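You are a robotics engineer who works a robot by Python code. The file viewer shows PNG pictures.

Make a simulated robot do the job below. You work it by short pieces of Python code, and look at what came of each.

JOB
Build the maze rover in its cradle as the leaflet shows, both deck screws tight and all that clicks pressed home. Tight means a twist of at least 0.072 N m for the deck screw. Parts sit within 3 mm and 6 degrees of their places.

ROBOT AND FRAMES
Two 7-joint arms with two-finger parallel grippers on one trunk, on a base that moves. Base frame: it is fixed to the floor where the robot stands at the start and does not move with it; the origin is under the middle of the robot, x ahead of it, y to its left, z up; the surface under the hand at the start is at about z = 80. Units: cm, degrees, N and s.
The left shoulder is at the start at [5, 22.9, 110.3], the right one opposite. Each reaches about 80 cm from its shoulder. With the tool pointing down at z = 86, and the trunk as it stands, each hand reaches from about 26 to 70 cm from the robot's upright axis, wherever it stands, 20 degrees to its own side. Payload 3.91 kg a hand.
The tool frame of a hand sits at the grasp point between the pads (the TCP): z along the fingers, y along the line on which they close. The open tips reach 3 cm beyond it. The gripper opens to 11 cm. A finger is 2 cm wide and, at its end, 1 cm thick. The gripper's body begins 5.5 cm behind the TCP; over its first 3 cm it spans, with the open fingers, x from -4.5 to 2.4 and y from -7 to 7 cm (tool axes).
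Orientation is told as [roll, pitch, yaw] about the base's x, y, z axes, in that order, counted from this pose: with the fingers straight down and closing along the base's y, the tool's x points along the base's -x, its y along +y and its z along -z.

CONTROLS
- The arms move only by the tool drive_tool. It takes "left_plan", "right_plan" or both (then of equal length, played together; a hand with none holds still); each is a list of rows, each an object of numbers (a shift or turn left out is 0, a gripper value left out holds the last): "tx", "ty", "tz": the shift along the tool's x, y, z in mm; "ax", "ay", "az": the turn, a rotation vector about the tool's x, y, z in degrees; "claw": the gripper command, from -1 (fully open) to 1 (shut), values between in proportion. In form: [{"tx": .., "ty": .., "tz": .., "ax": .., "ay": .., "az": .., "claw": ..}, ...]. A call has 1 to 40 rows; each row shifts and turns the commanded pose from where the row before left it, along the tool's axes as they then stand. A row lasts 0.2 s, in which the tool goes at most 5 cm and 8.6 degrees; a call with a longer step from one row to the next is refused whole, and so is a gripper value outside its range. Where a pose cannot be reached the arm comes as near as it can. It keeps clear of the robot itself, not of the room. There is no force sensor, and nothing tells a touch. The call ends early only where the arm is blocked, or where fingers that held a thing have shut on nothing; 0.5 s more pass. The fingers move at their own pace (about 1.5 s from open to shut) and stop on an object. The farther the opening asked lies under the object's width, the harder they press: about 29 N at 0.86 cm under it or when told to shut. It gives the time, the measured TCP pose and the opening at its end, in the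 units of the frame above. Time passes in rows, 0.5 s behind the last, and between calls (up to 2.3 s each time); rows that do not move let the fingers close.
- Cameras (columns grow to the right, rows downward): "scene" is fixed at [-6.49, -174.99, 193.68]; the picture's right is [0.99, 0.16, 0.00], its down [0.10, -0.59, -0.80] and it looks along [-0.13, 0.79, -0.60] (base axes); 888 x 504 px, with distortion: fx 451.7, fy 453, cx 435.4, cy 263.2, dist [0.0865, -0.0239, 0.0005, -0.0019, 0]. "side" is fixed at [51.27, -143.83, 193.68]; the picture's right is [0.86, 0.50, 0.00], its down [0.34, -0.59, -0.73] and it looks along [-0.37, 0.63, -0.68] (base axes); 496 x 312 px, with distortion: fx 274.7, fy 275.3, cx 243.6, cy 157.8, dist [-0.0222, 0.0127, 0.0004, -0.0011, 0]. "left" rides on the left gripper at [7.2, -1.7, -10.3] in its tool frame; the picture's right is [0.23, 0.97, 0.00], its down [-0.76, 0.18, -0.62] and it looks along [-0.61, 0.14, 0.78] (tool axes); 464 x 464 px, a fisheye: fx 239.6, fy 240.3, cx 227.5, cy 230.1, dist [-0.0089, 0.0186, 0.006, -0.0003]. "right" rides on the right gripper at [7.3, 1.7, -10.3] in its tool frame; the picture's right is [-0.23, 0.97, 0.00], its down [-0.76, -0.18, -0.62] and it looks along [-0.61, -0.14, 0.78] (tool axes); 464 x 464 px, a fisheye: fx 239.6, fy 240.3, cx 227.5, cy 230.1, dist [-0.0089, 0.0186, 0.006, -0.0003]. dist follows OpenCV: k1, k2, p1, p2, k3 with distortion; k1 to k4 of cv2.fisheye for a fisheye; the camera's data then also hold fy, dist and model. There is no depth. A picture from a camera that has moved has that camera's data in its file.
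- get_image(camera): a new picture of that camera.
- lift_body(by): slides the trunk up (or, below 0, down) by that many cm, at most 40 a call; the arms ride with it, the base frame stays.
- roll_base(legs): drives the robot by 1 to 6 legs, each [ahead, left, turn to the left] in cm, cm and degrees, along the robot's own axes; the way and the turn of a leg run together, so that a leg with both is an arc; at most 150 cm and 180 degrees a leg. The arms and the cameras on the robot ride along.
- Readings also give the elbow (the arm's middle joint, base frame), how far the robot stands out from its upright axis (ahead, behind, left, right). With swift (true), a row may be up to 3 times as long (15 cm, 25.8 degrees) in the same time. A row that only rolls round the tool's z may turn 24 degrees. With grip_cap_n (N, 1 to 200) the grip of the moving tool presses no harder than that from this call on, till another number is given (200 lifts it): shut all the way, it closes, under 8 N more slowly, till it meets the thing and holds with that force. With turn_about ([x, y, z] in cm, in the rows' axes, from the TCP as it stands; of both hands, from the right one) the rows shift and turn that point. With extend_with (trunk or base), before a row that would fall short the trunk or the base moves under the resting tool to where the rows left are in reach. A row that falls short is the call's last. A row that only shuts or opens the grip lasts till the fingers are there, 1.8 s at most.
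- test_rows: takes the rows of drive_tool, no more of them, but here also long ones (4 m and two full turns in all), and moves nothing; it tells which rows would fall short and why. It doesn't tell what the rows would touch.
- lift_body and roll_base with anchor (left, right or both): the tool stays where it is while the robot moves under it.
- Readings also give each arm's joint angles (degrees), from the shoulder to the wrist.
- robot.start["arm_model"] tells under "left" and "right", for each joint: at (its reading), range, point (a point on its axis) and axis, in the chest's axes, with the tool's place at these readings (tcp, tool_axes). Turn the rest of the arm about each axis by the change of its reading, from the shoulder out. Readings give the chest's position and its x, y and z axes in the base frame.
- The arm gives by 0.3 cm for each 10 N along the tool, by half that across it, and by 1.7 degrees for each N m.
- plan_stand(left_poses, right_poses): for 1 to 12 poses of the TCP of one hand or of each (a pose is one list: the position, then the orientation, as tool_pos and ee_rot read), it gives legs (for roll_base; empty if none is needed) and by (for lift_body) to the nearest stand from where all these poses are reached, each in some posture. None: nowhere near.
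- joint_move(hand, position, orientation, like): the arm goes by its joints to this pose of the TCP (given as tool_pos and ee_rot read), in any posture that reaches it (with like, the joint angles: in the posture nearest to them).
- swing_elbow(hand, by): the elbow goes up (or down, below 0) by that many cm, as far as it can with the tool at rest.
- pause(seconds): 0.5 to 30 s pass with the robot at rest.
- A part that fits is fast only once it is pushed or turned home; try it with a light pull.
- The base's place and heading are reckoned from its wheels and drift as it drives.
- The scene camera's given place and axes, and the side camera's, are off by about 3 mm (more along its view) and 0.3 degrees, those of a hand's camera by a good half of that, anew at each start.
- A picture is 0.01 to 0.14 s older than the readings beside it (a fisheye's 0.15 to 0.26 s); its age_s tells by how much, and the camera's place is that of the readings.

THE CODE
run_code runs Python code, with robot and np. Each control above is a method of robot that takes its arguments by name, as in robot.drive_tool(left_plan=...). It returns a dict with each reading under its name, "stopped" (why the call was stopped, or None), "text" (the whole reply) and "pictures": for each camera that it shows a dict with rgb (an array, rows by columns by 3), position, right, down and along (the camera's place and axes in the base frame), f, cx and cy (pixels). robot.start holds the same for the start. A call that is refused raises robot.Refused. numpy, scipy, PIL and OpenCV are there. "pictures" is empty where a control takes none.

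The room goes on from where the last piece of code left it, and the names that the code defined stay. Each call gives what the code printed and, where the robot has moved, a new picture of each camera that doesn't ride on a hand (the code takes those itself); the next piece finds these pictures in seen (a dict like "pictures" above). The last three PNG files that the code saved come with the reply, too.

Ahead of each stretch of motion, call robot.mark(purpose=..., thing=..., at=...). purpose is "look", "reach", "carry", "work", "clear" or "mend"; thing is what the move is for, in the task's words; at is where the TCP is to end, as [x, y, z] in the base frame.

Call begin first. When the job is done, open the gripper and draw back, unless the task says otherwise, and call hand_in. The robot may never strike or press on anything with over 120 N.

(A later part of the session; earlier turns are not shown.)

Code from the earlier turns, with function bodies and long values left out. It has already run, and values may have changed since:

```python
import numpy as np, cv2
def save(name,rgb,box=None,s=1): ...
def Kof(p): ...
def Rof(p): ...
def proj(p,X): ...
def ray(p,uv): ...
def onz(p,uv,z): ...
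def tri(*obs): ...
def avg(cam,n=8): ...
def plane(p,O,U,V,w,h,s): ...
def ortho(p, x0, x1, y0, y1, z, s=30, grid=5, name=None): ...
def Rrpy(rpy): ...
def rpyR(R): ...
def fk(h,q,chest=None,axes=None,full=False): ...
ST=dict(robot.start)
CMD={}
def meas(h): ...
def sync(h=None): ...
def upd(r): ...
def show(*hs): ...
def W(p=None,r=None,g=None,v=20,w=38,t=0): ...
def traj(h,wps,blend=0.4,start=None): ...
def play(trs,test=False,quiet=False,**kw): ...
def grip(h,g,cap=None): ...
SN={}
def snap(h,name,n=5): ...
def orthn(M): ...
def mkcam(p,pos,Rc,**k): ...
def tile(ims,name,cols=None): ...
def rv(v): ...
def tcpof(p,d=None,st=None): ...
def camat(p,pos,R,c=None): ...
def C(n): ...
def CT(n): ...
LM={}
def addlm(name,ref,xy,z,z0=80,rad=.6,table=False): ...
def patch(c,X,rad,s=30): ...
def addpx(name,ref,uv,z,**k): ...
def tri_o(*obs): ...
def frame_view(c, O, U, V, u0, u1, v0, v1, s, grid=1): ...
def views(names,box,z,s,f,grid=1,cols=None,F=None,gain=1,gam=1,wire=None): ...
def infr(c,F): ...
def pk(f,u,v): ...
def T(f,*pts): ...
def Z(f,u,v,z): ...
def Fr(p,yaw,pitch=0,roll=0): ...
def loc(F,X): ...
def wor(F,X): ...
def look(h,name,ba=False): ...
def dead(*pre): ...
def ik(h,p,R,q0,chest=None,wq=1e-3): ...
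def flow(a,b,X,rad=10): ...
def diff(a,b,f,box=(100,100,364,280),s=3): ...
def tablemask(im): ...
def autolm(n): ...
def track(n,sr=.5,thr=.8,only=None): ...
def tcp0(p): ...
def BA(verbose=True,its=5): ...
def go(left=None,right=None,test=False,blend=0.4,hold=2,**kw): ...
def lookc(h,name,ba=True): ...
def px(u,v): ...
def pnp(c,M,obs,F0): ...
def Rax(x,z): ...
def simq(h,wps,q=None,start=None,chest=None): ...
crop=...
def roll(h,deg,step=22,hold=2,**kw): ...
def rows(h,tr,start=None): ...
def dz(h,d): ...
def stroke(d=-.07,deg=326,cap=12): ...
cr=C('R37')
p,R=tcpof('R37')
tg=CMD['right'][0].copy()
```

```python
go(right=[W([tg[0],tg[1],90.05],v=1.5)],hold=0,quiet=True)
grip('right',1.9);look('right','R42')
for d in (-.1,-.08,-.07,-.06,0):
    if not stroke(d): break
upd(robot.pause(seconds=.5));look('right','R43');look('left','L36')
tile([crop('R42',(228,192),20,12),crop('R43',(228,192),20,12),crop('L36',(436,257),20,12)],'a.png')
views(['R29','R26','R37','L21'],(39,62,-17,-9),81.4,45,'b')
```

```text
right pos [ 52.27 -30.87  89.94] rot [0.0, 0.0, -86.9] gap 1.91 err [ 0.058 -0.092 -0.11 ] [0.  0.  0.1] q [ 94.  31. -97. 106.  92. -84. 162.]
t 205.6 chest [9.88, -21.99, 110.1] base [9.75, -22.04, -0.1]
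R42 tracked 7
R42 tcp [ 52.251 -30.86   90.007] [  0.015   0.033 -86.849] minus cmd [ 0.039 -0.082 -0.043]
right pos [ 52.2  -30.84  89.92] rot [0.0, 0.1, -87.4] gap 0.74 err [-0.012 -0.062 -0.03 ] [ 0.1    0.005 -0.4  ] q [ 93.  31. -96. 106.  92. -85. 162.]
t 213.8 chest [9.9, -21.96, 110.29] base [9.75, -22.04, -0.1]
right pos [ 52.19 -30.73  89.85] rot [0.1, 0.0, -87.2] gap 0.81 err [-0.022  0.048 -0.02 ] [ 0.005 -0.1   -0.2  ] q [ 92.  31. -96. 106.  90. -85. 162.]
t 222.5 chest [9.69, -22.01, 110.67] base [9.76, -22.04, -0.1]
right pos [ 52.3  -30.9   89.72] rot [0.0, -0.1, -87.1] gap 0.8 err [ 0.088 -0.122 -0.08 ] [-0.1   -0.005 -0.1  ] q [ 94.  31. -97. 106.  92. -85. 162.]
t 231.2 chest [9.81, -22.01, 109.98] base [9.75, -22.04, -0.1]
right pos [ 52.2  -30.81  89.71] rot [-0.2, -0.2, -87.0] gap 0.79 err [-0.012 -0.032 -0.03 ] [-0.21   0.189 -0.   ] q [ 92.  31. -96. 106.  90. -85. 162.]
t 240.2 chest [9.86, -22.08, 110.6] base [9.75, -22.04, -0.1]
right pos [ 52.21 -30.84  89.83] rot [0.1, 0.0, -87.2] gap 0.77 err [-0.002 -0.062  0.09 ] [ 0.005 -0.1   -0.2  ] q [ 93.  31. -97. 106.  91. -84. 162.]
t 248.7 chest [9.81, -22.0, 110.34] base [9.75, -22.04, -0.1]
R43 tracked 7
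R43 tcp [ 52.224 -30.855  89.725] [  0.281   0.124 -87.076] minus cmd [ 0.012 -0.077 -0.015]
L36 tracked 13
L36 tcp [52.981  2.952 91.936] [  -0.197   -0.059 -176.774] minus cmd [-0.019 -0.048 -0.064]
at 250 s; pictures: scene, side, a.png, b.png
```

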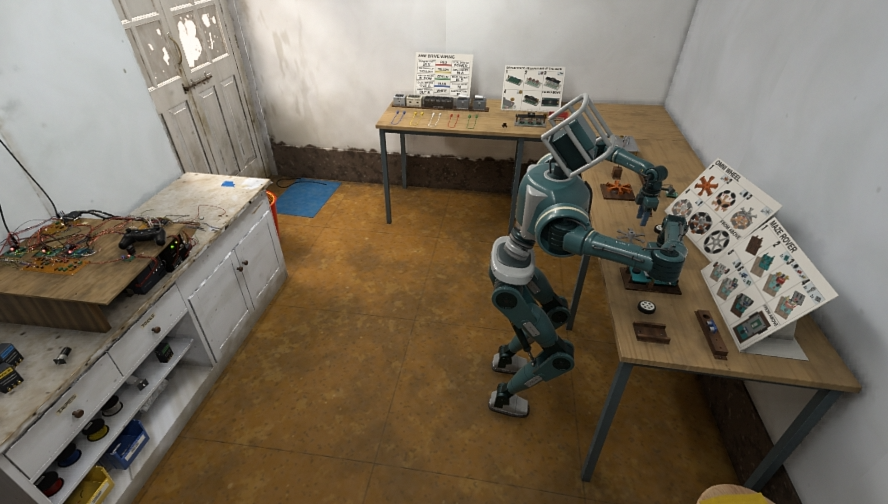

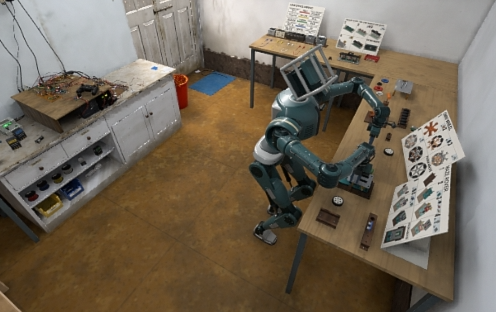

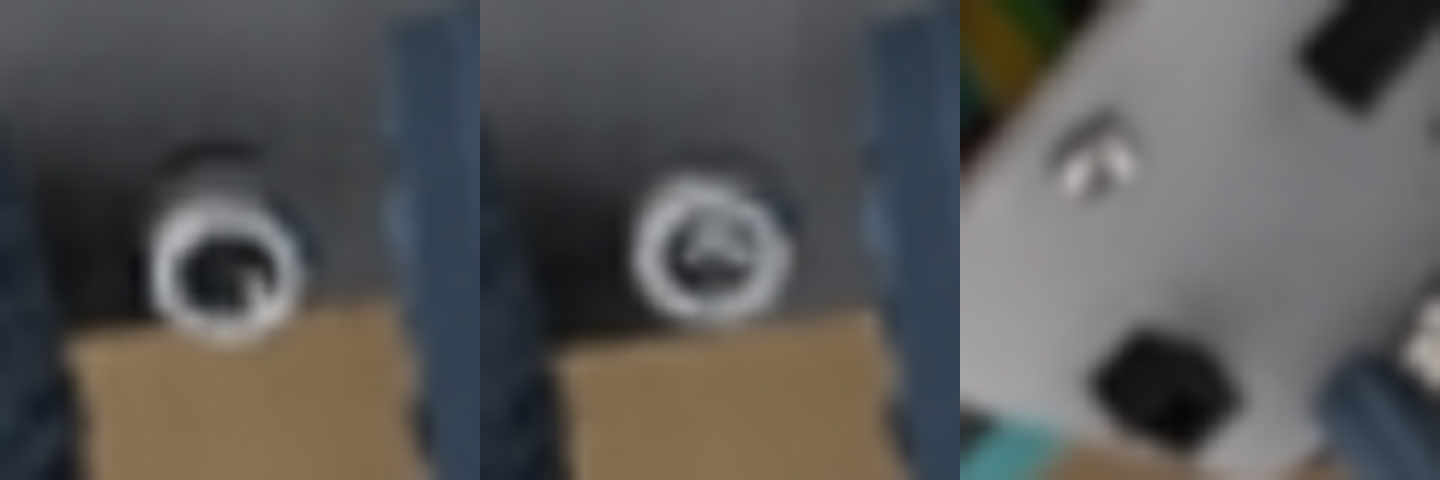

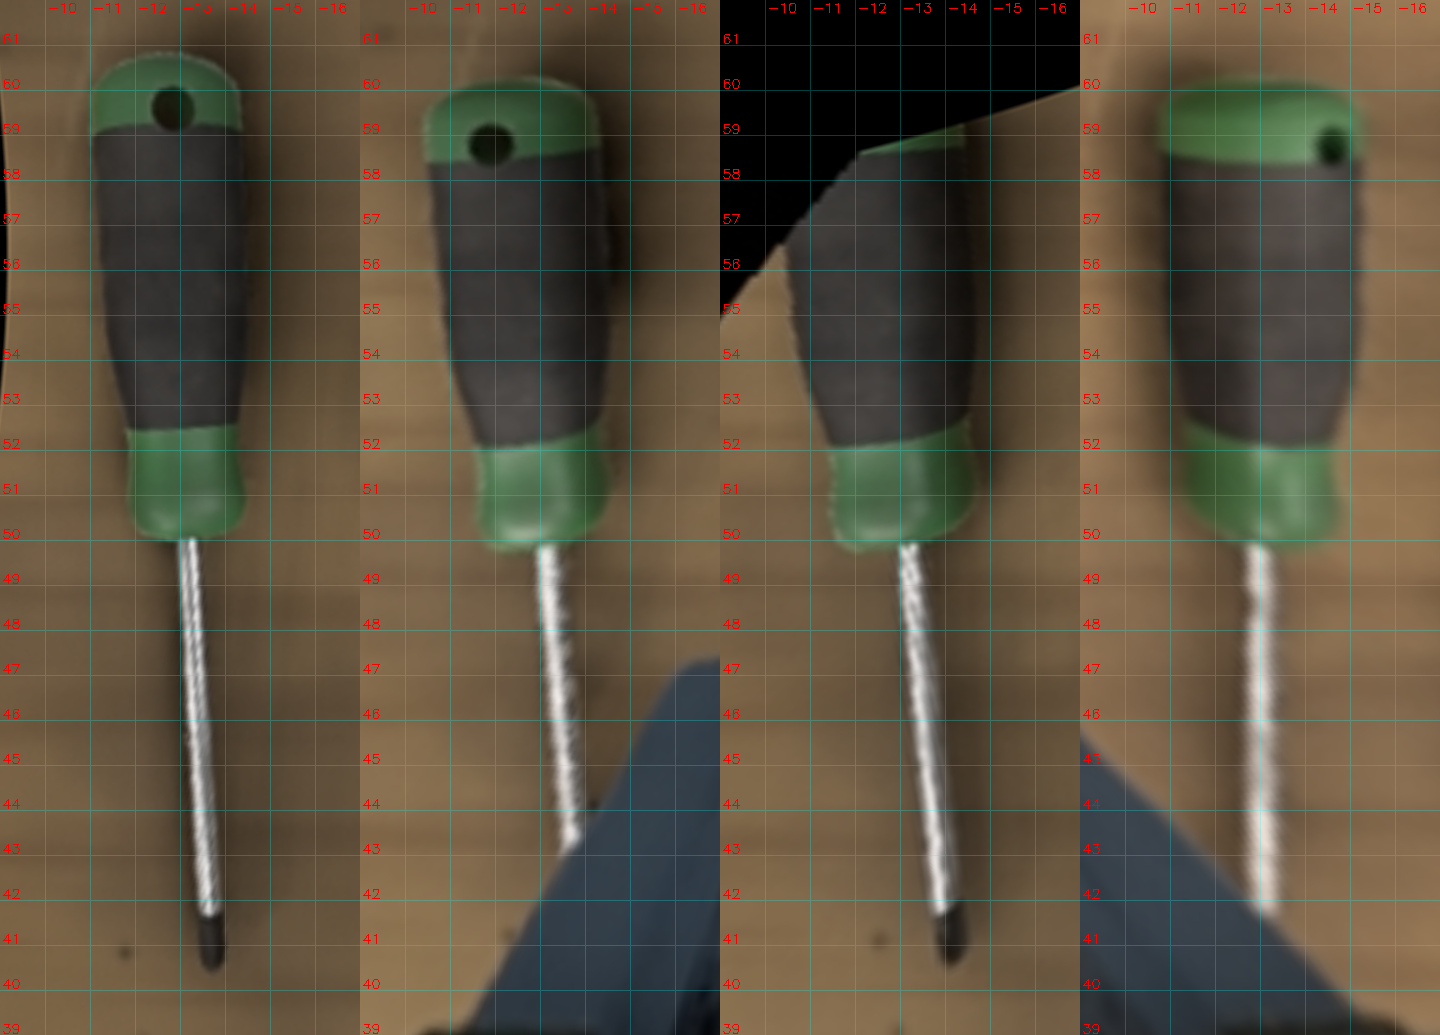

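```python
A,e=T('b',(188,540),(547,545),(910,545),(1261,545));print(A,e)
B,e=T('b',(210,916),(948,910),(1264,912));print(B,e)
Tp,e=T('b',(212,970),(953,966));print(Tp,e)
E,e=T('b',(167,88),(512,105),(1262,122));print(E,e)
ax=(A-B)/np.linalg.norm(A-B);print(ax,(E-B)/np.linalg.norm(E-B))
for ch in (110.3,118):
  print('chest',ch)
  simq('left',[W([51.3,-13.05,83.5],[0,0,182.7]),W([51.3,-13,92]),W([47,-16,98],Rax([0,0,1],[.25,-1,0])),W([48.5,-11,91],Rax([0,0,1],[.25,-1,-.15]))],chest=[9.8,-22,ch])
  simq('right',[W([52,-31,94]),W([47,-16,113],[0,0,-90]),W([47,-16,103.5],[0,0,0]),W([52.3,-21.65,104],[0,0,90]),W([52.3,-30.85,104],[0,0,90])],chest=[9.8,-22,ch])
```

```text
[ 49.881 -13.139  81.305] [1.4 0.4 0.4 0.4]
[ 41.216 -13.636  80.747] [0.4 0.1 0.3]
[ 39.898 -13.692  80.636] [0.4 0.3]
[ 59.595 -12.686  81.986] [3.2 0.8 2.8]
[0.996 0.057 0.064] [0.996 0.051 0.067]
chest 110.3
[ 51.3  -13.05  83.5 ] [ 83.  31. -96. 106. -99.  83.  78.] 0.01 [ 42.  15. 107.]
[ 51.3 -13.   92. ] [ 91.  32. -90. 108. -89.  90.  79.] 0.0 [ 42.  16. 111.]
[ 47. -16.  98.] [  73.   65.  -98.  128. -147.  -17.   35.] 0.01 [ 29.  28. 106.]
[ 48.5 -11.   91. ] [  80.   68. -113.  120. -160.  -24.   44.] 0.02 [ 28.  29. 107.]
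[ 52. -31.  94.] [ 97.  31. -94. 106.  96. -88. 162.] 0.0 [ 42. -59. 114.]
[ 47. -16. 113.] [122.   4. -87.  83. 121. -98. 172.] 0.01 [ 41. -45. 127.]
[ 47.  -16.  103.5] [105.   5. -84.  93. 106. -96.  89.] 0.01 [ 45. -46. 119.]
[ 52.3  -21.65 104.  ] [ 100.   13.  -79.   90.  100. -103.  -11.] 0.01 [ 45. -50. 116.]
[ 52.3  -30.85 104.  ] [  99.   29.  -78.  101.  101. -105.  -16.] 0.0 [ 43. -58. 115.]
chest 118
[ 51.3  -13.05  83.5 ] [  74.   29.  -99.  101. -107.   76.   77.] 0.01 [ 42.  14. 110.]
[ 51.3 -13.   92. ] [ 82.  32. -94. 107. -98.  84.  78.] 0.0 [ 42.  15. 114.]
[ 47. -16.  98.] [  49.   61.  -85.  120. -164.  -21.   39.] 0.01 [ 28.  27. 107.]
[ 48.5 -11.   91. ] [  59.   63. -101.  110. -164.  -28.   38.] 0.02 [ 28.  28. 109.]
[ 52. -31.  94.] [ 90.  31. -99. 106.  88. -81. 162.] 0.0 [ 42. -59. 118.]
[ 47. -16. 113.] [ 122.    5. -100.   91.  122.  -83.  172.] 0.01 [ 41. -45. 134.]
[ 47.  -16.  103.5] [106.   5. -98.  97. 105. -81.  89.] 0.01 [ 45. -46. 126.]
[ 52.3  -21.65 104.  ] [101.  15. -94.  94. 101. -88. -11.] 0.01 [ 45. -51. 124.]
[ 52.3  -30.85 104.  ] [102.  31. -95. 105. 100. -89. -16.] 0.0 [ 42. -59. 123.]
at 250 s; pictures: none, as the robot has not moved
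```

```python
SDT=np.array([39.9,-13.70,80.65]);SDA=np.array([.996,.056,.065]);SDA/=np.linalg.norm(SDA)
Rg=Rax(SDA,np.array([0,0,-1.])+SDA*SDA[2]);pg=SDT+13.6*SDA-1.75*Rg[:,2];print(pg,rpyR(Rg))
def Rtilt(th,yaw,az=-8): return rv([0,0,az*th/90])@rv([-th,0,0])@Rrpy([0,0,yaw])
Rh=Rtilt(90,90);print(Rh);HX=np.array([47.,-14,97.6]);ph=HX-1.75*Rh[:,2]
wcar=[W(pg+[0,0,5],v=8),W([52,-12.6,93],Rtilt(15,167)),W([50,-12.4,96.5],Rtilt(40,141)),W([48.5,-12.3,97.4],Rtilt(65,115)),W(ph,Rh)]
simq('left',[W(pg+[0,0,5],Rg),W(pg)]+wcar)
wr=[W([tg[0],tg[1],93],v=8),W([50,-34,100],[0,0,0],g=5.5),W([48,-34,106],[0,0,82])]
wl=[W(t=1.5),W(pg+[0,1.5,7.5],Rg,g=5.2,v=10),W(pg+[0,0,4.3],v=5)]
go(wl+[W(pg)]+wcar,wr,test=True)
robot.mark(purpose='reach',thing='screwdriver',at=list(pg))
go(wl,wr)
look('right','R44');look('left','L37',True)
views(['L37','R29'],(39,62,-17,-9),81.55,45,'b')
views(['L37','R44'],(44,63,-34,-18.5),86.95,48,'a')
```

```text
[ 53.336 -12.945  83.281] [   0.       3.728 -176.782]
[[-0.    -0.99  -0.139]
 [-0.     0.139 -0.99 ]
 [ 1.    -0.    -0.   ]]
[ 53.336 -12.945  88.281] [ 88.  31. -93. 106. -96.  85.  78.] 0.01 [ 42.  15. 109.]
[ 53.336 -12.945  83.281] [  83.   31.  -97.  104. -102.   81.   78.] 0.0 [ 42.  15. 107.]
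[ 53.336 -12.945  88.281] [ 88.  31. -93. 106. -96.  86.  78.] 0.0 [ 42.  15. 109.]
[ 52.  -12.6  93. ] [ 87.  41. -85. 110. -85.  80.  55.] 0.01 [ 40.  20. 109.]
[ 50.  -12.4  96.5] [ 77.  53. -73. 115. -72.  66.  15.] 0.01 [ 34.  25. 106.]
[ 48.5 -12.3  97.4] [ 57.  59. -60. 115. -53.  55. -34.] 0.02 [ 30.  27. 102.]
[ 47.244 -12.267  97.6  ] [ 33.  54. -42. 111. -34.  56. -82.] 0.01 [26. 25. 95.]
45 rows: every row is in reach
left pos [ 53.31 -12.91  87.57] rot [0.3, 3.7, -176.8] gap 5.05 err [-0.026  0.035 -0.011] [-0.3    0.011 -0.037] q [ 88.  32. -94. 106. -97.  84.  78.]
right pos [ 47.94 -34.09 106.06] rot [0.0, 0.0, 82.0] gap 5.47 err [-0.06 -0.09  0.06] [ 0.  0. -0.] q [ 107.   37.  -82.  111.  110. -102.   -5.]
t 255.6 chest [9.81, -22.0, 110.33] base [9.75, -22.04, -0.1]
R44 tracked 16
R44 tcp [ 47.967 -34.028 106.015] [ 0.009  0.033 82.036] minus cmd [-0.033 -0.028  0.015]
L37 tracked 10
L37 10 med 0.17 BA-cmd [-0.022 -0.011  0.021] [0.024 0.003 0.106] []
L37 tcp [ 53.314 -12.955  87.602] [   0.228    3.729 -176.784] minus cmd [-0.022 -0.011  0.021]
at 256 s; pictures: scene, side, b.png, a.png
```

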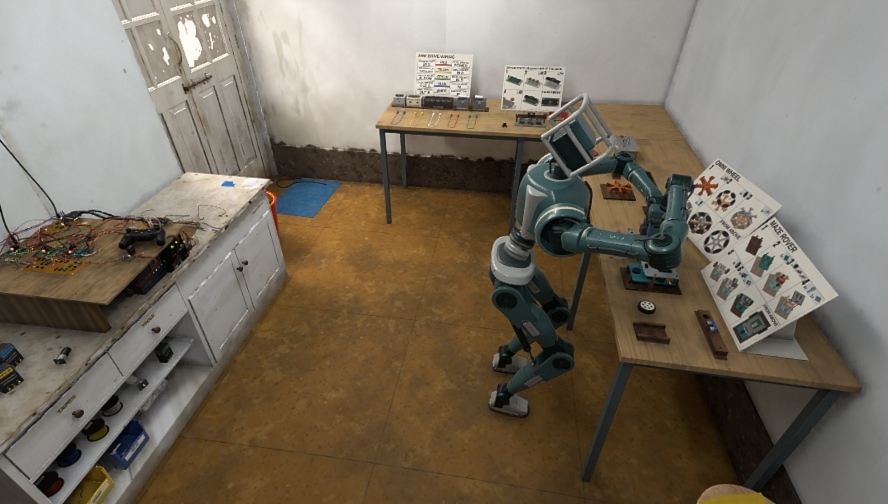

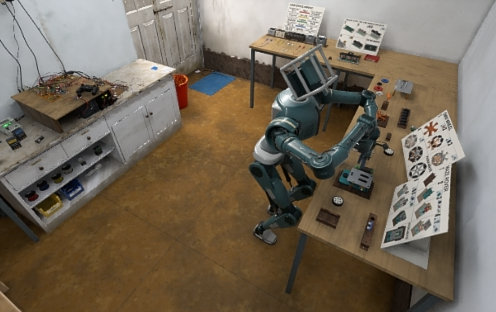

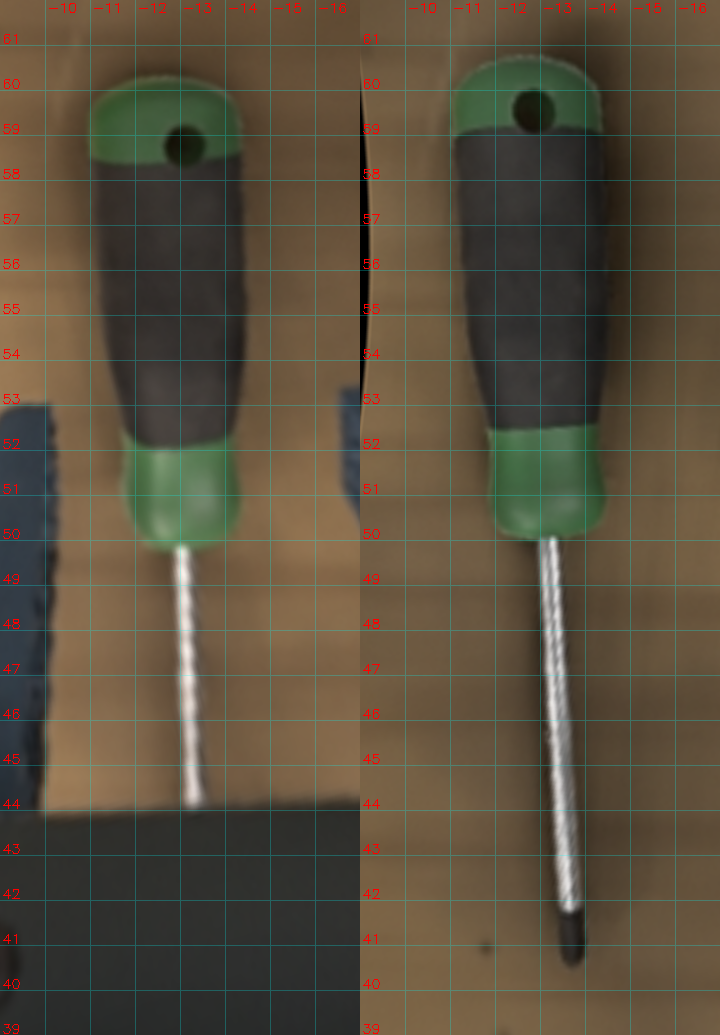

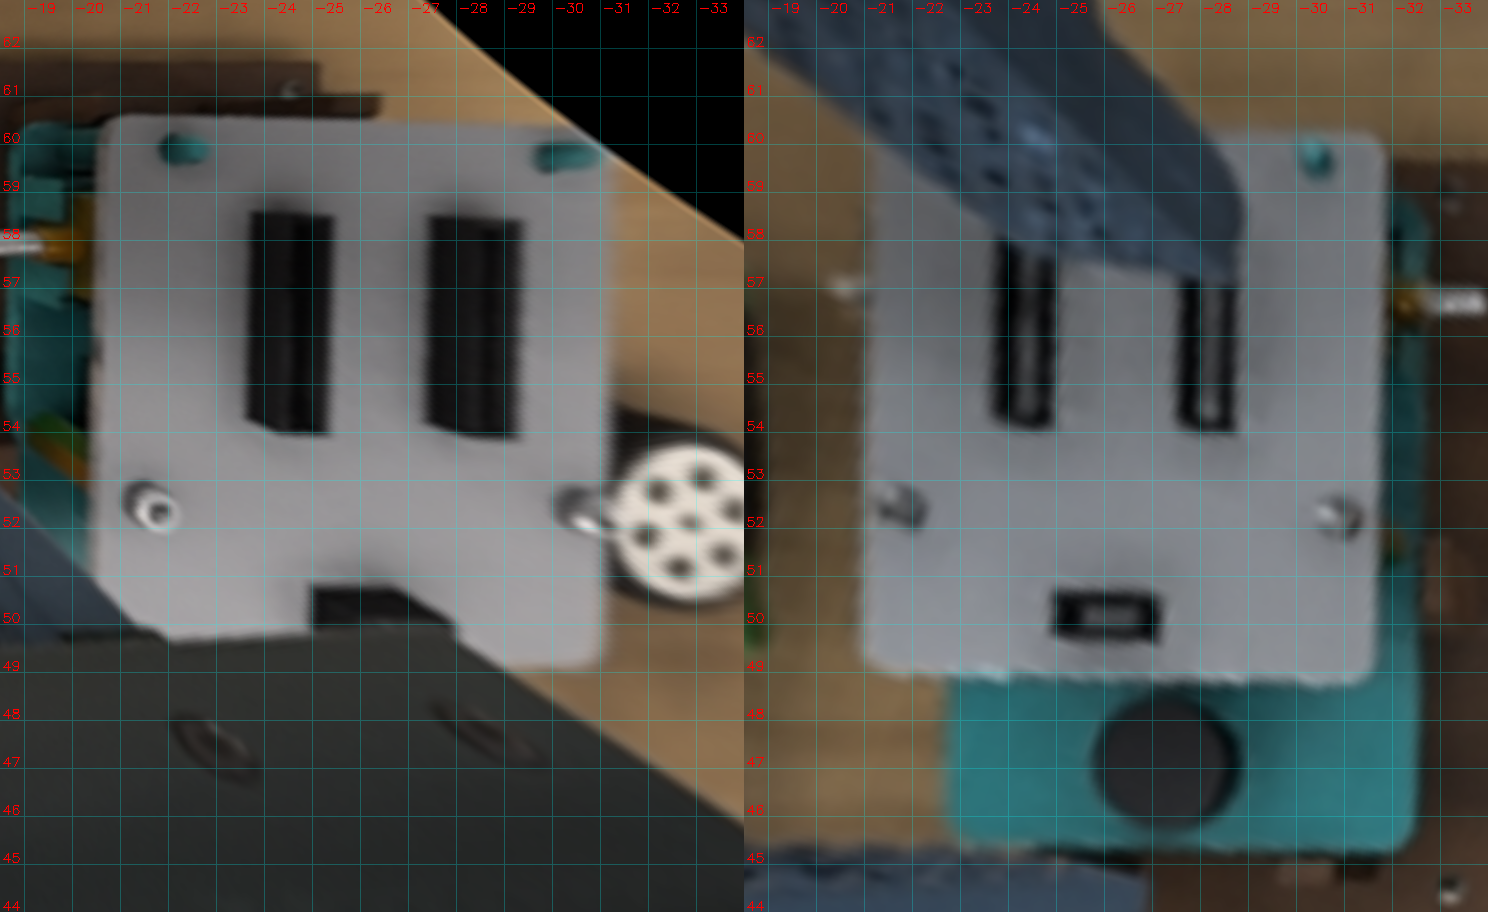

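```python
go([W(pg+[0,.03,0],v=5)],hold=0);grip('left',0);look('left','L38')
robot.mark(purpose='carry',thing='screwdriver',at=list(ph))
wr=[W(t=2.6),W([47.5,-24,109.3],[0,0,82],v=12),W([47,-14,109.3],v=12)]
r=go(wcar,wr,test=True)
if 'every' in r['text']:
    go(wcar,wr);look('left','L39');look('right','R45',True)
    save('a.png',SN['L39']['rgb'],None,2);save('b.png',SN['R45']['rgb'],None,2);diff('L38','L39','c',(130,30,330,280),3)
```

```text
left pos [ 53.31 -12.85  83.2 ] rot [0.3, 3.7, -176.8] gap 5.05 err [-0.026  0.065 -0.081] [-0.3    0.011 -0.037] q [  84.   31.  -97.  104. -102.   80.   78.]
t 257.6 chest [9.8, -22.0, 110.33] base [9.75, -22.04, -0.1]
left pos [ 53.31 -12.86  83.23] rot [0.3, 3.7, -176.8] gap 3.08 err [-0.026  0.055 -0.051] [-0.3    0.011 -0.037] q [  84.   31.  -97.  104. -102.   80.   78.]
t 258.4 chest [9.8, -22.0, 110.33] base [9.75, -22.04, -0.1]
L38 tracked 6
L38 tcp [ 53.328 -12.957  83.273] [   0.242    3.684 -176.92 ] minus cmd [-0.009 -0.043 -0.007]
26 rows: every row is in reach
left pos [ 47.21 -12.3   97.58] rot [-142.0, 89.9, -59.9] gap 3.08 err [-0.034 -0.033 -0.02 ] [-0.087 -0.05   0.1  ] q [ 36.  56. -47. 111. -30.  55. -85.]
right pos [ 47.03 -14.03 109.18] rot [0.0, 0.0, 81.9] gap 5.47 err [ 0.03 -0.03 -0.12] [ 0.   0.  -0.1] q [ 113.    1.  -82.   84.  112. -100.    4.]
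t 263.7 chest [9.78, -21.94, 110.11] base [9.75, -22.04, -0.1]
L39 tracked 3
L39 tcp [ 47.232 -12.312  97.582] [-121.945   89.828  -39.858] minus cmd [-0.012 -0.045 -0.018]
R45 tracked 10
R45 10 med 0.15 BA-cmd [-0.007 -0.081 -0.063] [-0.073  0.017  0.038] [('aR6_0', 2.3)]
R45 tcp [ 46.993 -14.081 109.237] [ 0.042  0.116 82.022] minus cmd [-0.007 -0.081 -0.063]
at 264 s; pictures: scene, side, a.png, b.png, c.png
```

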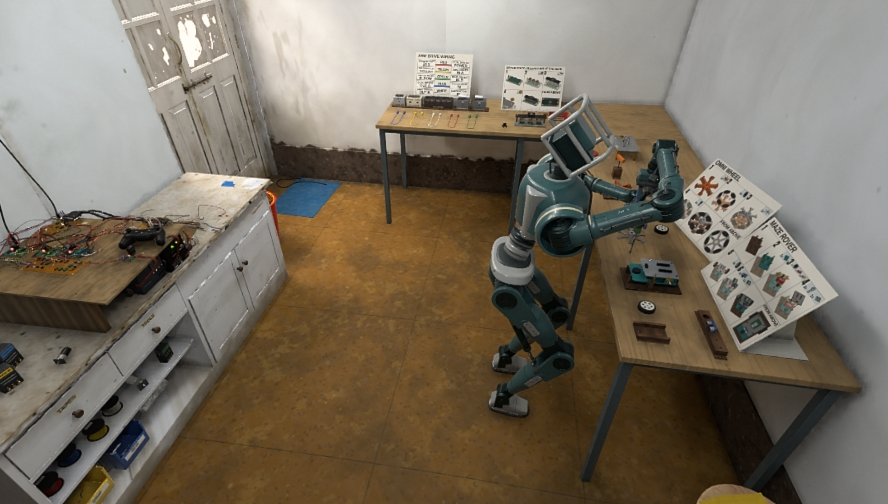

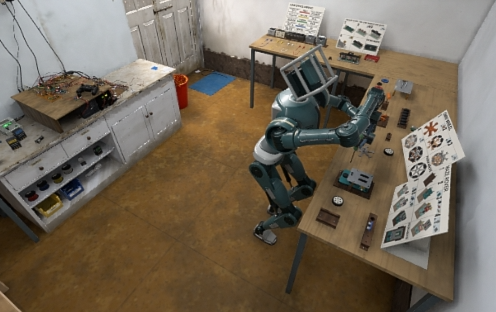

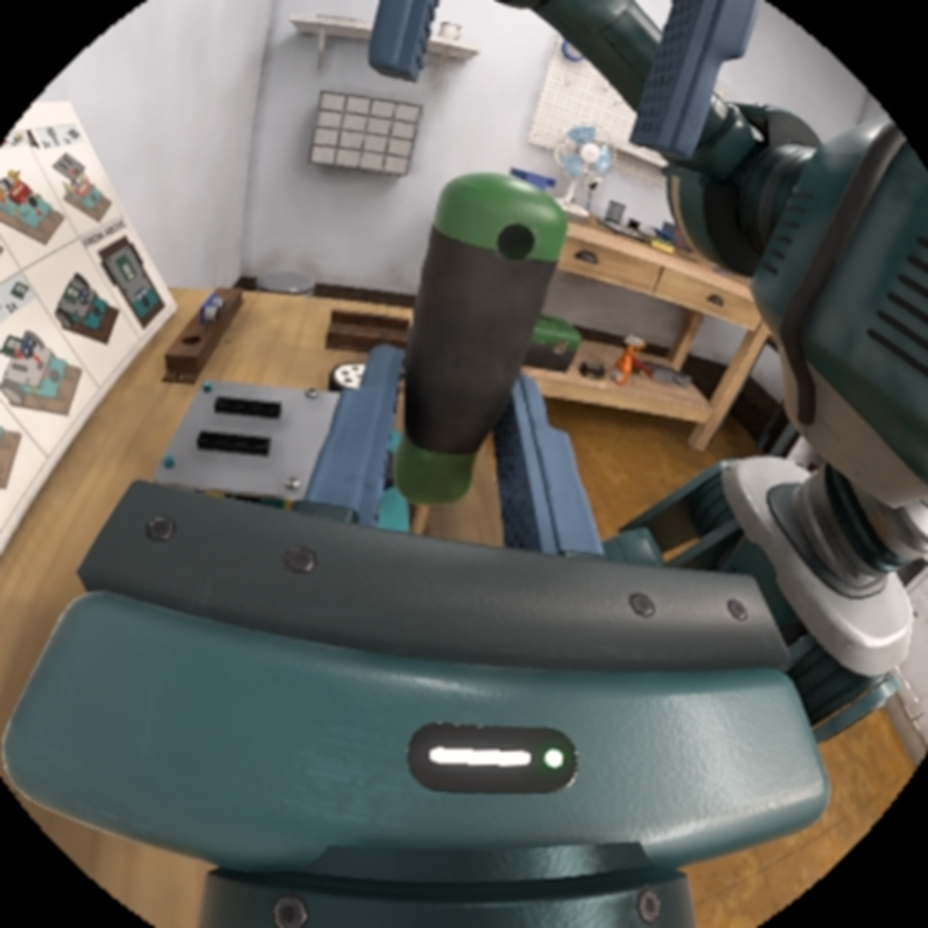

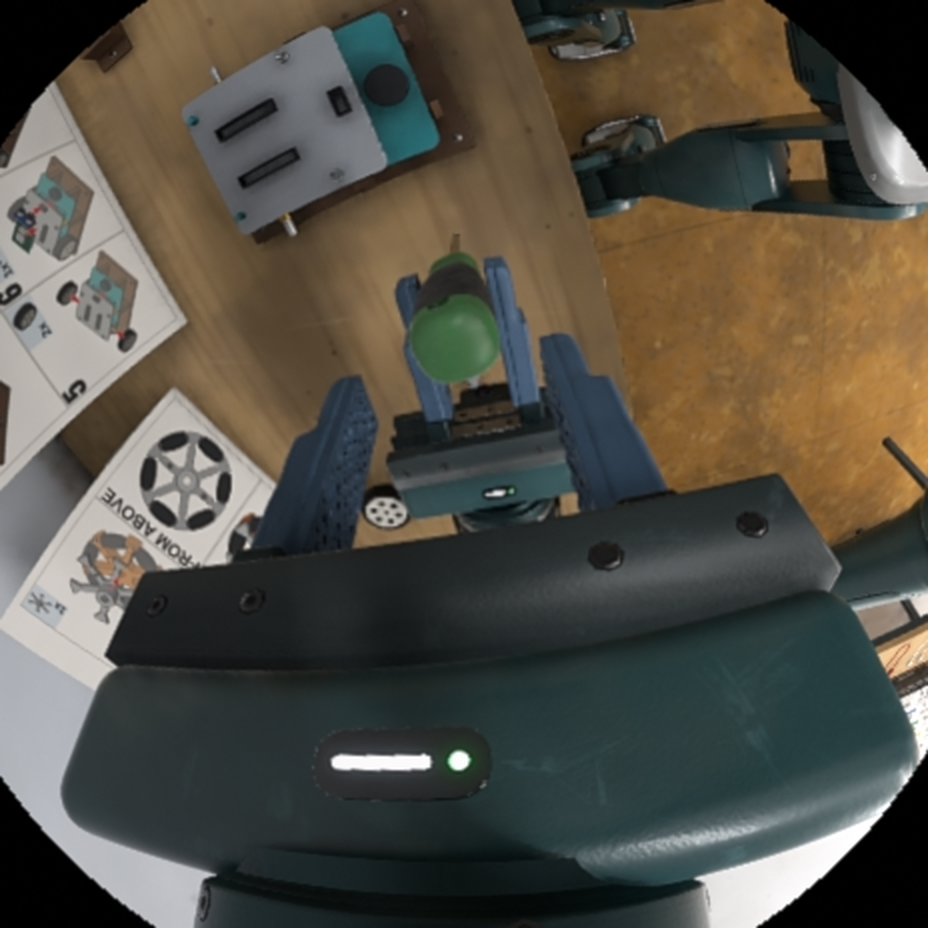

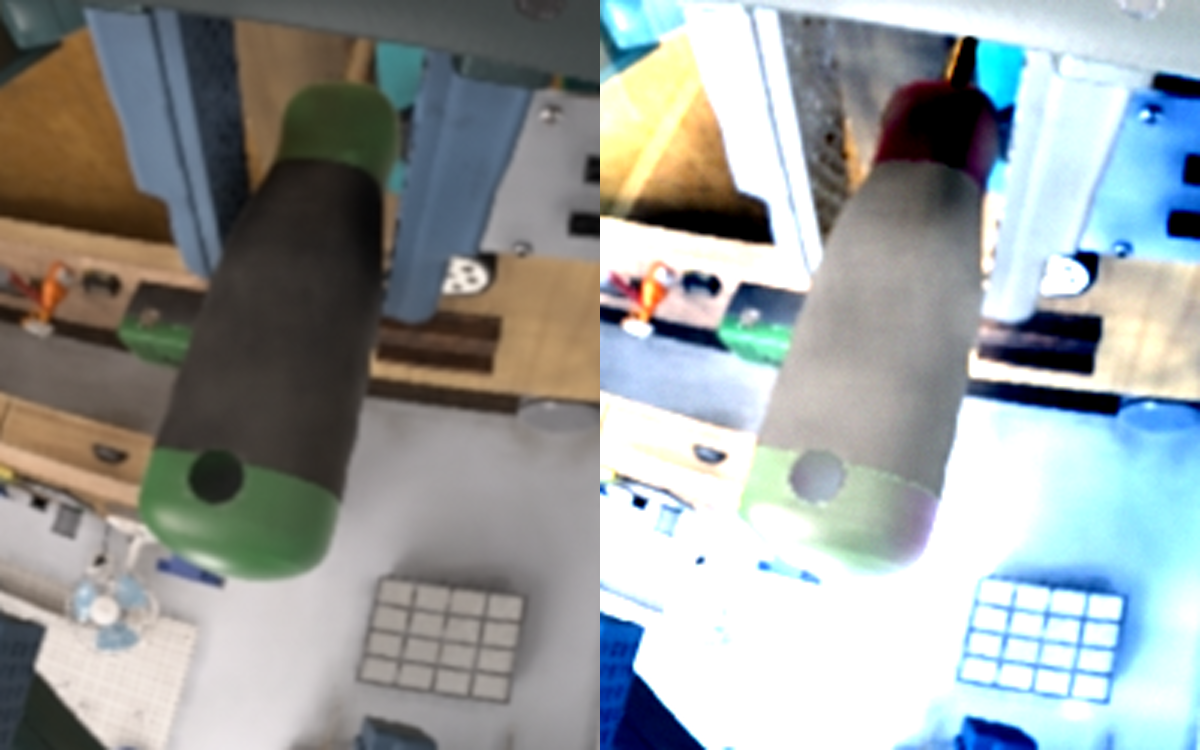

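```python
def overlay(c,wires,center,r=50,s=7,gam=.7):
    u0,v0=int(center[0])-r,int(center[1])-r
    im=cv2.warpAffine(c['rgb'],np.float32([[s,0,-(u0-.5)*s-.5],[0,s,-(v0-.5)*s-.5]]),(2*r*s,2*r*s),flags=cv2.INTER_CUBIC)
    im=(255*(im/255.)**gam).astype(np.uint8)
    for w in wires:
        uv=(proj(c,np.array(w,float))-[u0-.5,v0-.5])*s-.5
        cv2.polylines(im,[np.round(uv*16).astype(np.int32)],False,(255,0,255),1,cv2.LINE_AA,4)
    return im
def circ(c,a,r,n=40):
    a=np.array(a,float)/np.linalg.norm(a);u=np.cross(a,[.3,.5,.81]);u/=np.linalg.norm(u);v=np.cross(a,u);t=np.linspace(0,2*np.pi,n)[:,None]
    return np.array(c)+r*(np.cos(t)*u+np.sin(t)*v)
def sdw(tip,a): return [circ(tip+s*a,a,r) for s,r in((0,.05),(1.32,.28),(10.8,1.27),(12.5,1.22),(18.85,1.65))]
a=np.array([0,0,1.]);tip=HX-13.6*a+[-.01,-.04,-.02]
tile([overlay(C('R45'),sdw(tip,a),(228,152),45,8),overlay(C('L39'),sdw(tip,a),(240,175),120,3)],'a.png')
```

```text
at 264 s; pictures: a.png
```

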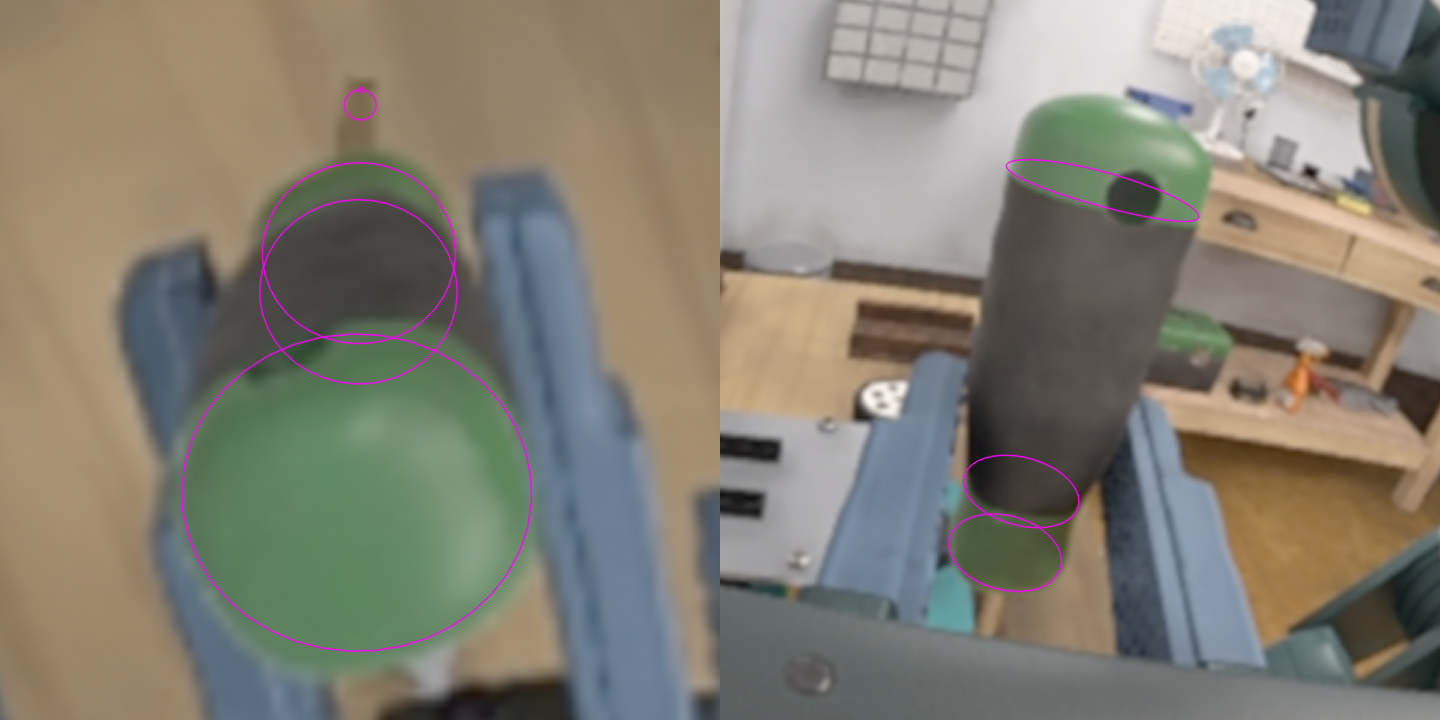

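```python
wr=[W([46.99,-14.05,106],v=6),W([46.99,-14.05,102.2],v=4)]
r=go(right=wr,test=True)
if 'every' in r['text']:
    robot.mark(purpose='reach',thing='screwdriver',at=[47,-14.05,102.2])
    r=go(right=wr)
    if not r.get('stopped') and abs(meas('right')[0][2]-102.2)<.4:
        grip('right',0,cap=200)
    look('right','R46');look('left','L40')
    tip=np.array([46.98,-14.13,83.95])
    tile([overlay(C('R46'),sdw(tip,a),(228,175),90,4),overlay(C('L40'),sdw(tip,a),(240,175),120,3)],'a.png')
```

```text
12 rows: every row is in reach
right pos [ 47.01 -14.02 102.14] rot [0.0, 0.0, 81.9] gap 5.47 err [ 0.02  0.03 -0.06] [ 0.   0.  -0.1] q [106.   2. -88.  90. 106. -93.   7.]
t 266.2 chest [9.74, -22.06, 110.49] base [9.75, -22.04, -0.1]
right pos [ 47.02 -14.02 102.14] rot [0.0, 0.0, 81.9] gap 3.29 err [ 0.03  0.03 -0.06] [ 0.   0.  -0.1] q [106.   2. -88.  90. 106. -93.   7.]
t 267.0 chest [9.75, -22.06, 110.49] base [9.75, -22.04, -0.1]
R46 tracked 9
R46 tcp [ 46.986 -14.05  102.195] [-0.008  0.026 81.975] minus cmd [-0.004  0.    -0.005]
L40 tracked 4
L40 tcp [ 47.234 -12.309  97.574] [-122.515   89.852  -40.471] minus cmd [-0.01  -0.042 -0.026]
at 267 s; pictures: scene, side, a.png
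```

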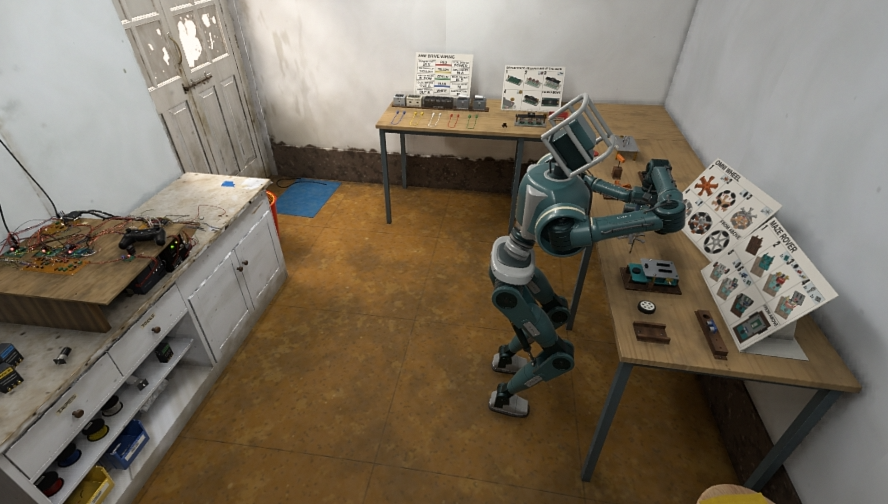

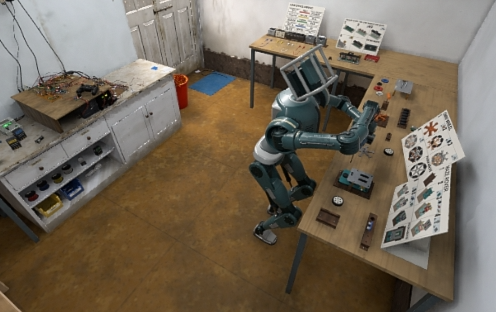

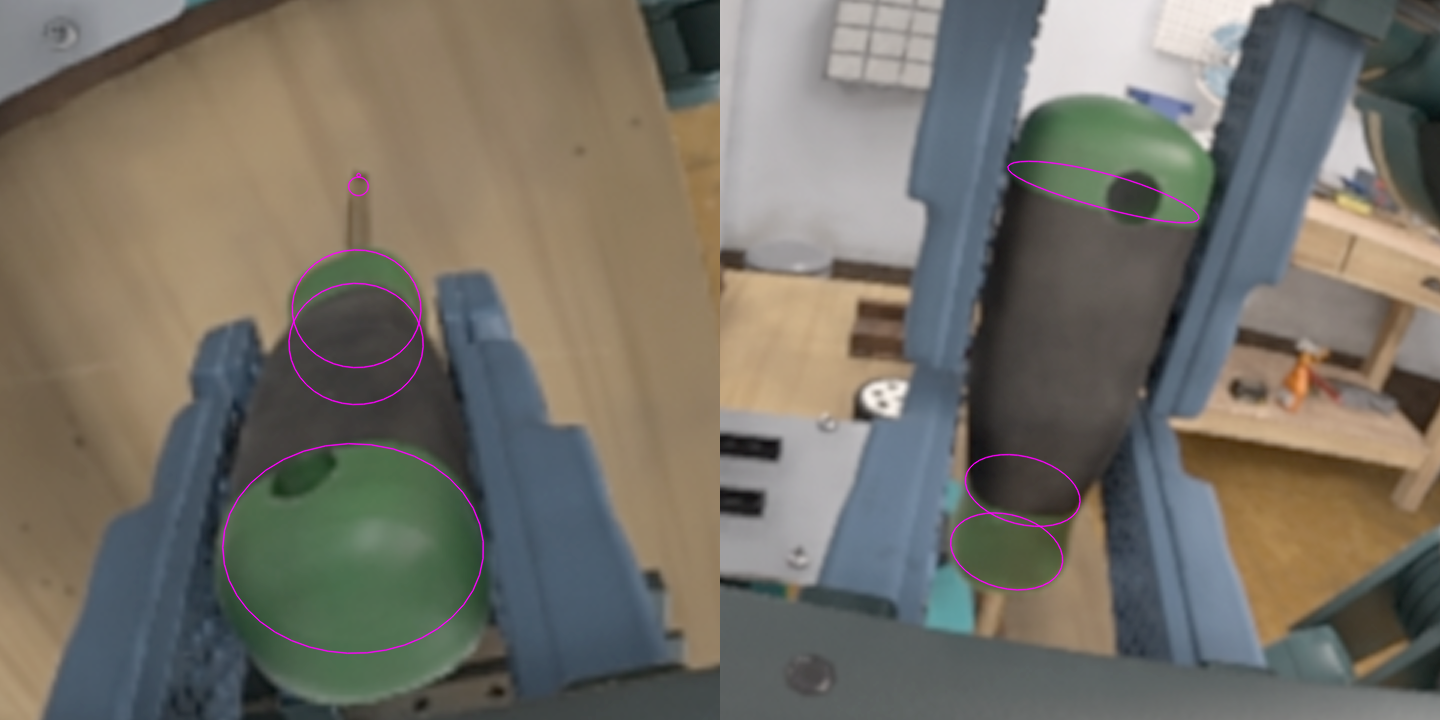

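```python
grip('left',6)
SL=np.array([52.38,-21.65]);Ro=Rtilt(82,90,-6)
wl=[W(ph-4*Rh[:,2],v=8),W([49.5,-8.5,93],Ro,g=9,v=5),W([51.5,-15,89],v=5)]
wr=[W(t=.6),W([47,-14.3,107.2],[0,0,115],v=8),W([SL[0],SL[1]+.05,107.4],[0,0,228],v=8),W([SL[0],SL[1]+.05,106.5],[0,0,240],v=3)]
r=go(wl,wr,test=True)
if 'every' in r['text']:
    robot.mark(purpose='carry',thing='screwdriver',at=[SL[0],SL[1],105.2])
    go(wl,wr);print(ST['left_elbow']);look('left','L41');look('right','R47');BA(['L41','R47'],3)
    p,R=tcpof('R47');tip=p+R@[0.05,0,18.25];a=-R[:,2]
    save('a.png',SN['L41']['rgb'],None,2)
    tile([overlay(C('R47'),sdw(tip,a),(228,140),30,12),overlay(C('L41'),sdw(tip,a)+[circ([*SL,86.68],a,.43)],proj(C('L41'),[*SL,88]),30,12)],'b.png')
```

```text
left pos [ 47.22 -12.29  97.56] rot [-142.6, 90.0, -60.6] gap 5.99 err [-0.024 -0.023 -0.04 ] [-0.  0. -0.] q [ 36.  56. -47. 111. -30.  55. -85.]
t 267.8 chest [9.75, -22.06, 110.49] base [9.75, -22.04, -0.1]
28 rows: every row is in reach
left pos [ 51.52 -14.94  88.89] rot [-0.9, 82.1, 83.5] gap 8.99 err [ 0.02  0.06 -0.11] [-0.112 -0.113 -0.142] q [ 38.  46. -54.  98. -43.  55. -86.]
right pos [ 52.44 -21.64 106.49] rot [-0.1, 0.0, -119.8] gap 3.29 err [ 0.06 -0.04 -0.01] [0.05  0.087 0.2  ] q [ 102.   12.  -78.   88.  102. -105. -162.]
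t 273.5 chest [9.75, -22.06, 110.49] base [9.75, -22.04, -0.1]
[29.39, 22.47, 93.06]
L41 tracked 5
L41 tcp [ 51.502 -14.991  88.988] [-1.391 82.104 83.068] minus cmd [ 0.002  0.009 -0.012]
R47 tracked 14
R47 tcp [ 52.411 -21.675 106.475] [  -0.105   -0.    -119.786] minus cmd [ 0.031 -0.075 -0.025]
L41 5 med 0.40 BA-cmd [-0.026 -0.012  0.016] [-0.033  0.038 -0.022] []
R47 14 med 0.31 BA-cmd [ 0.067 -0.141 -0.052] [-0.054 -0.027 -0.019] [('cs0', 1.1)]
at 274 s; pictures: scene, side, a.png, b.png
```

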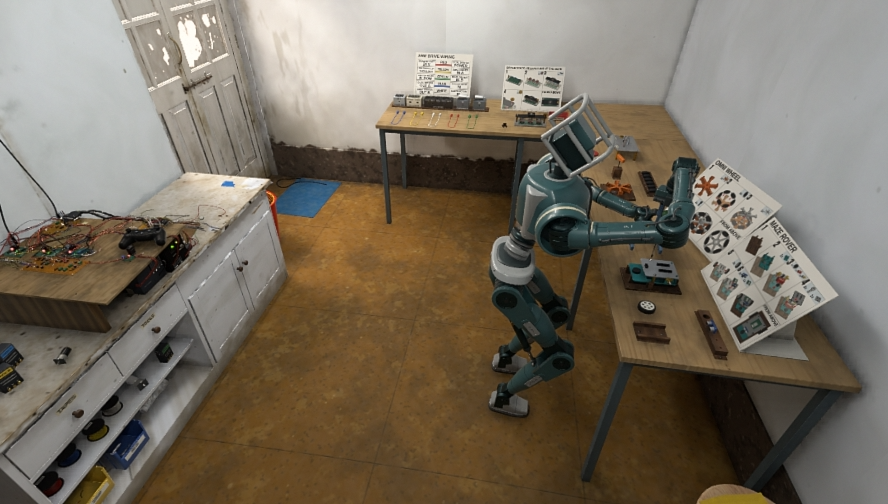

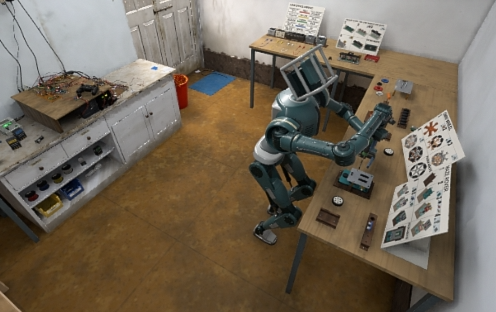

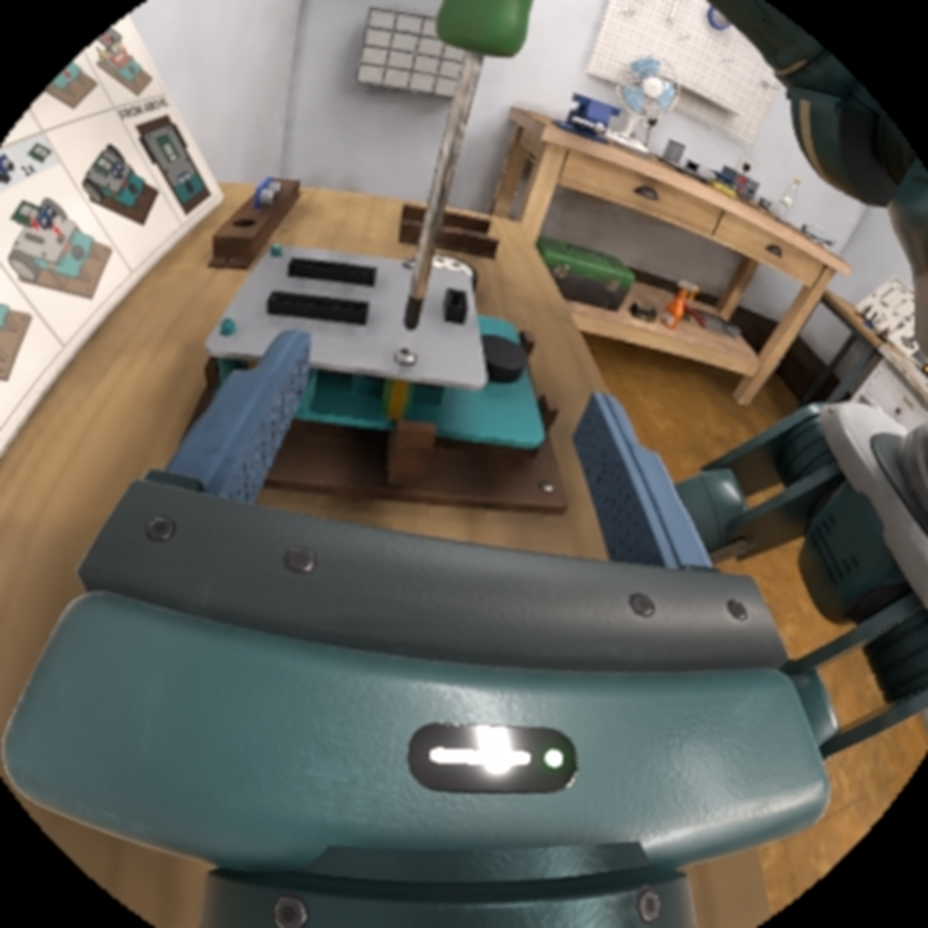

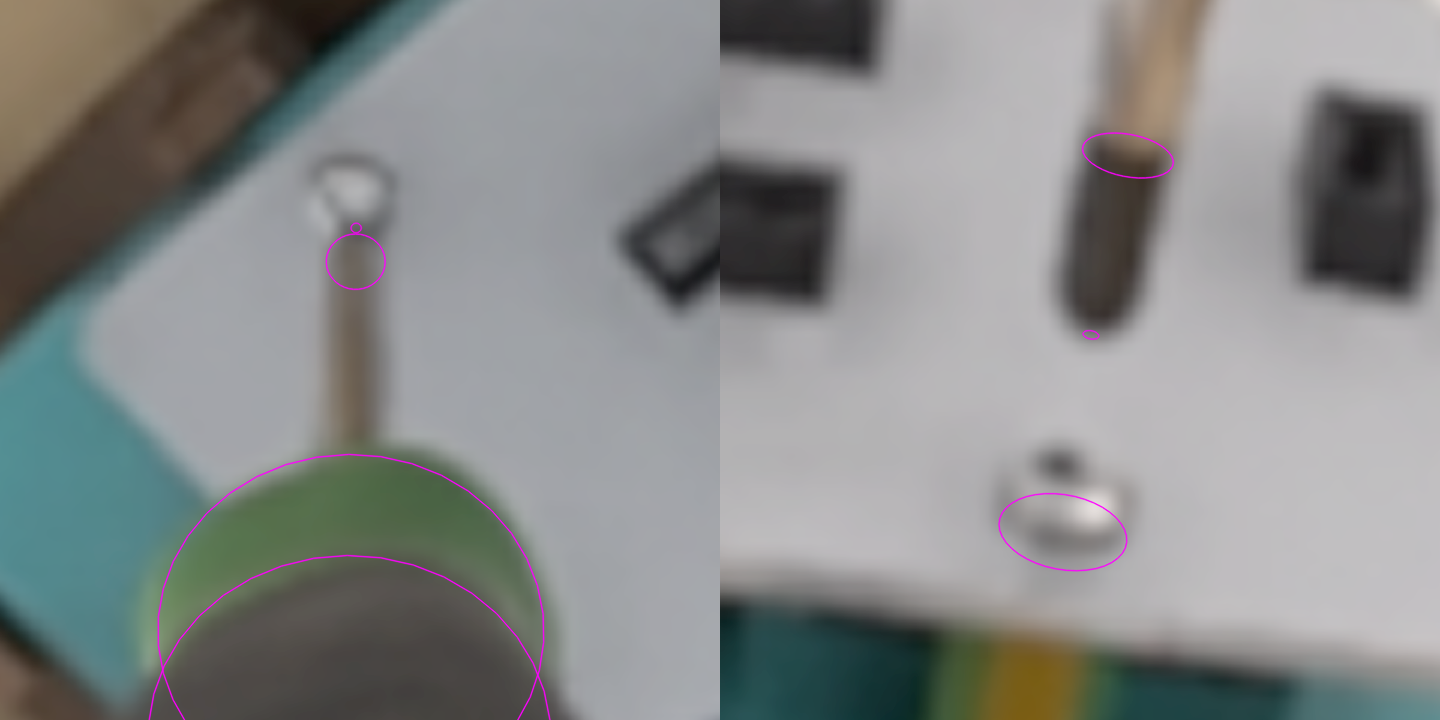

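```python
def opx(u,v,center,r,s): return np.array([int(center[0])-r-.5+(u%(2*r*s))/s,int(center[1])-r-.5+v/s])
cl,cr=C('L41'),C('R47');cc=proj(cl,[*SL,88])
print('head mid',tri((cr,opx(352,194,(228,140),30,12)),(cl,opx(1065,505,cc,30,12))))
print('tip model',tip,'tip seen',onz(cl,opx(1095,335,cc,30,12),tip[2]))
print('collar',tri((cr,opx(351,622,(228,140),30,12)),(cl,(483/2-.25,22/2))))
print('right screw',tri((cl,(409/2-.25,264/2-.25)),(C('R46'),proj(C('R46'),[52.22,-30.87,86.95]))))
SR=np.array([52.22,-30.87])
ws=[circ([*S,z],[0,0,1],.43) for S in(SL,SR) for z in(86.75,87.1)]
tile([overlay(C(n),ws,proj(C(n),[*S,87]),12,14) for S in(SL,SR) for n in['R46','R47','L41','L40']],'a.png',4)
```

```text
head mid (array([ 52.422, -21.639,  86.899]), [array([-0.1,  0.1]), array([-0.2,  0. ])])
tip model [ 52.451 -21.698  88.198] tip seen [ 52.425 -21.704  88.198]
collar (array([ 52.531, -21.529,  99.32 ]), [array([-0.9,  0.7]), array([-1.6, -0. ])])
right screw (array([ 52.3  , -30.941,  86.8  ]), [array([0.2, 0.2]), array([-0.3,  0.1])])
at 274 s; pictures: a.png
```

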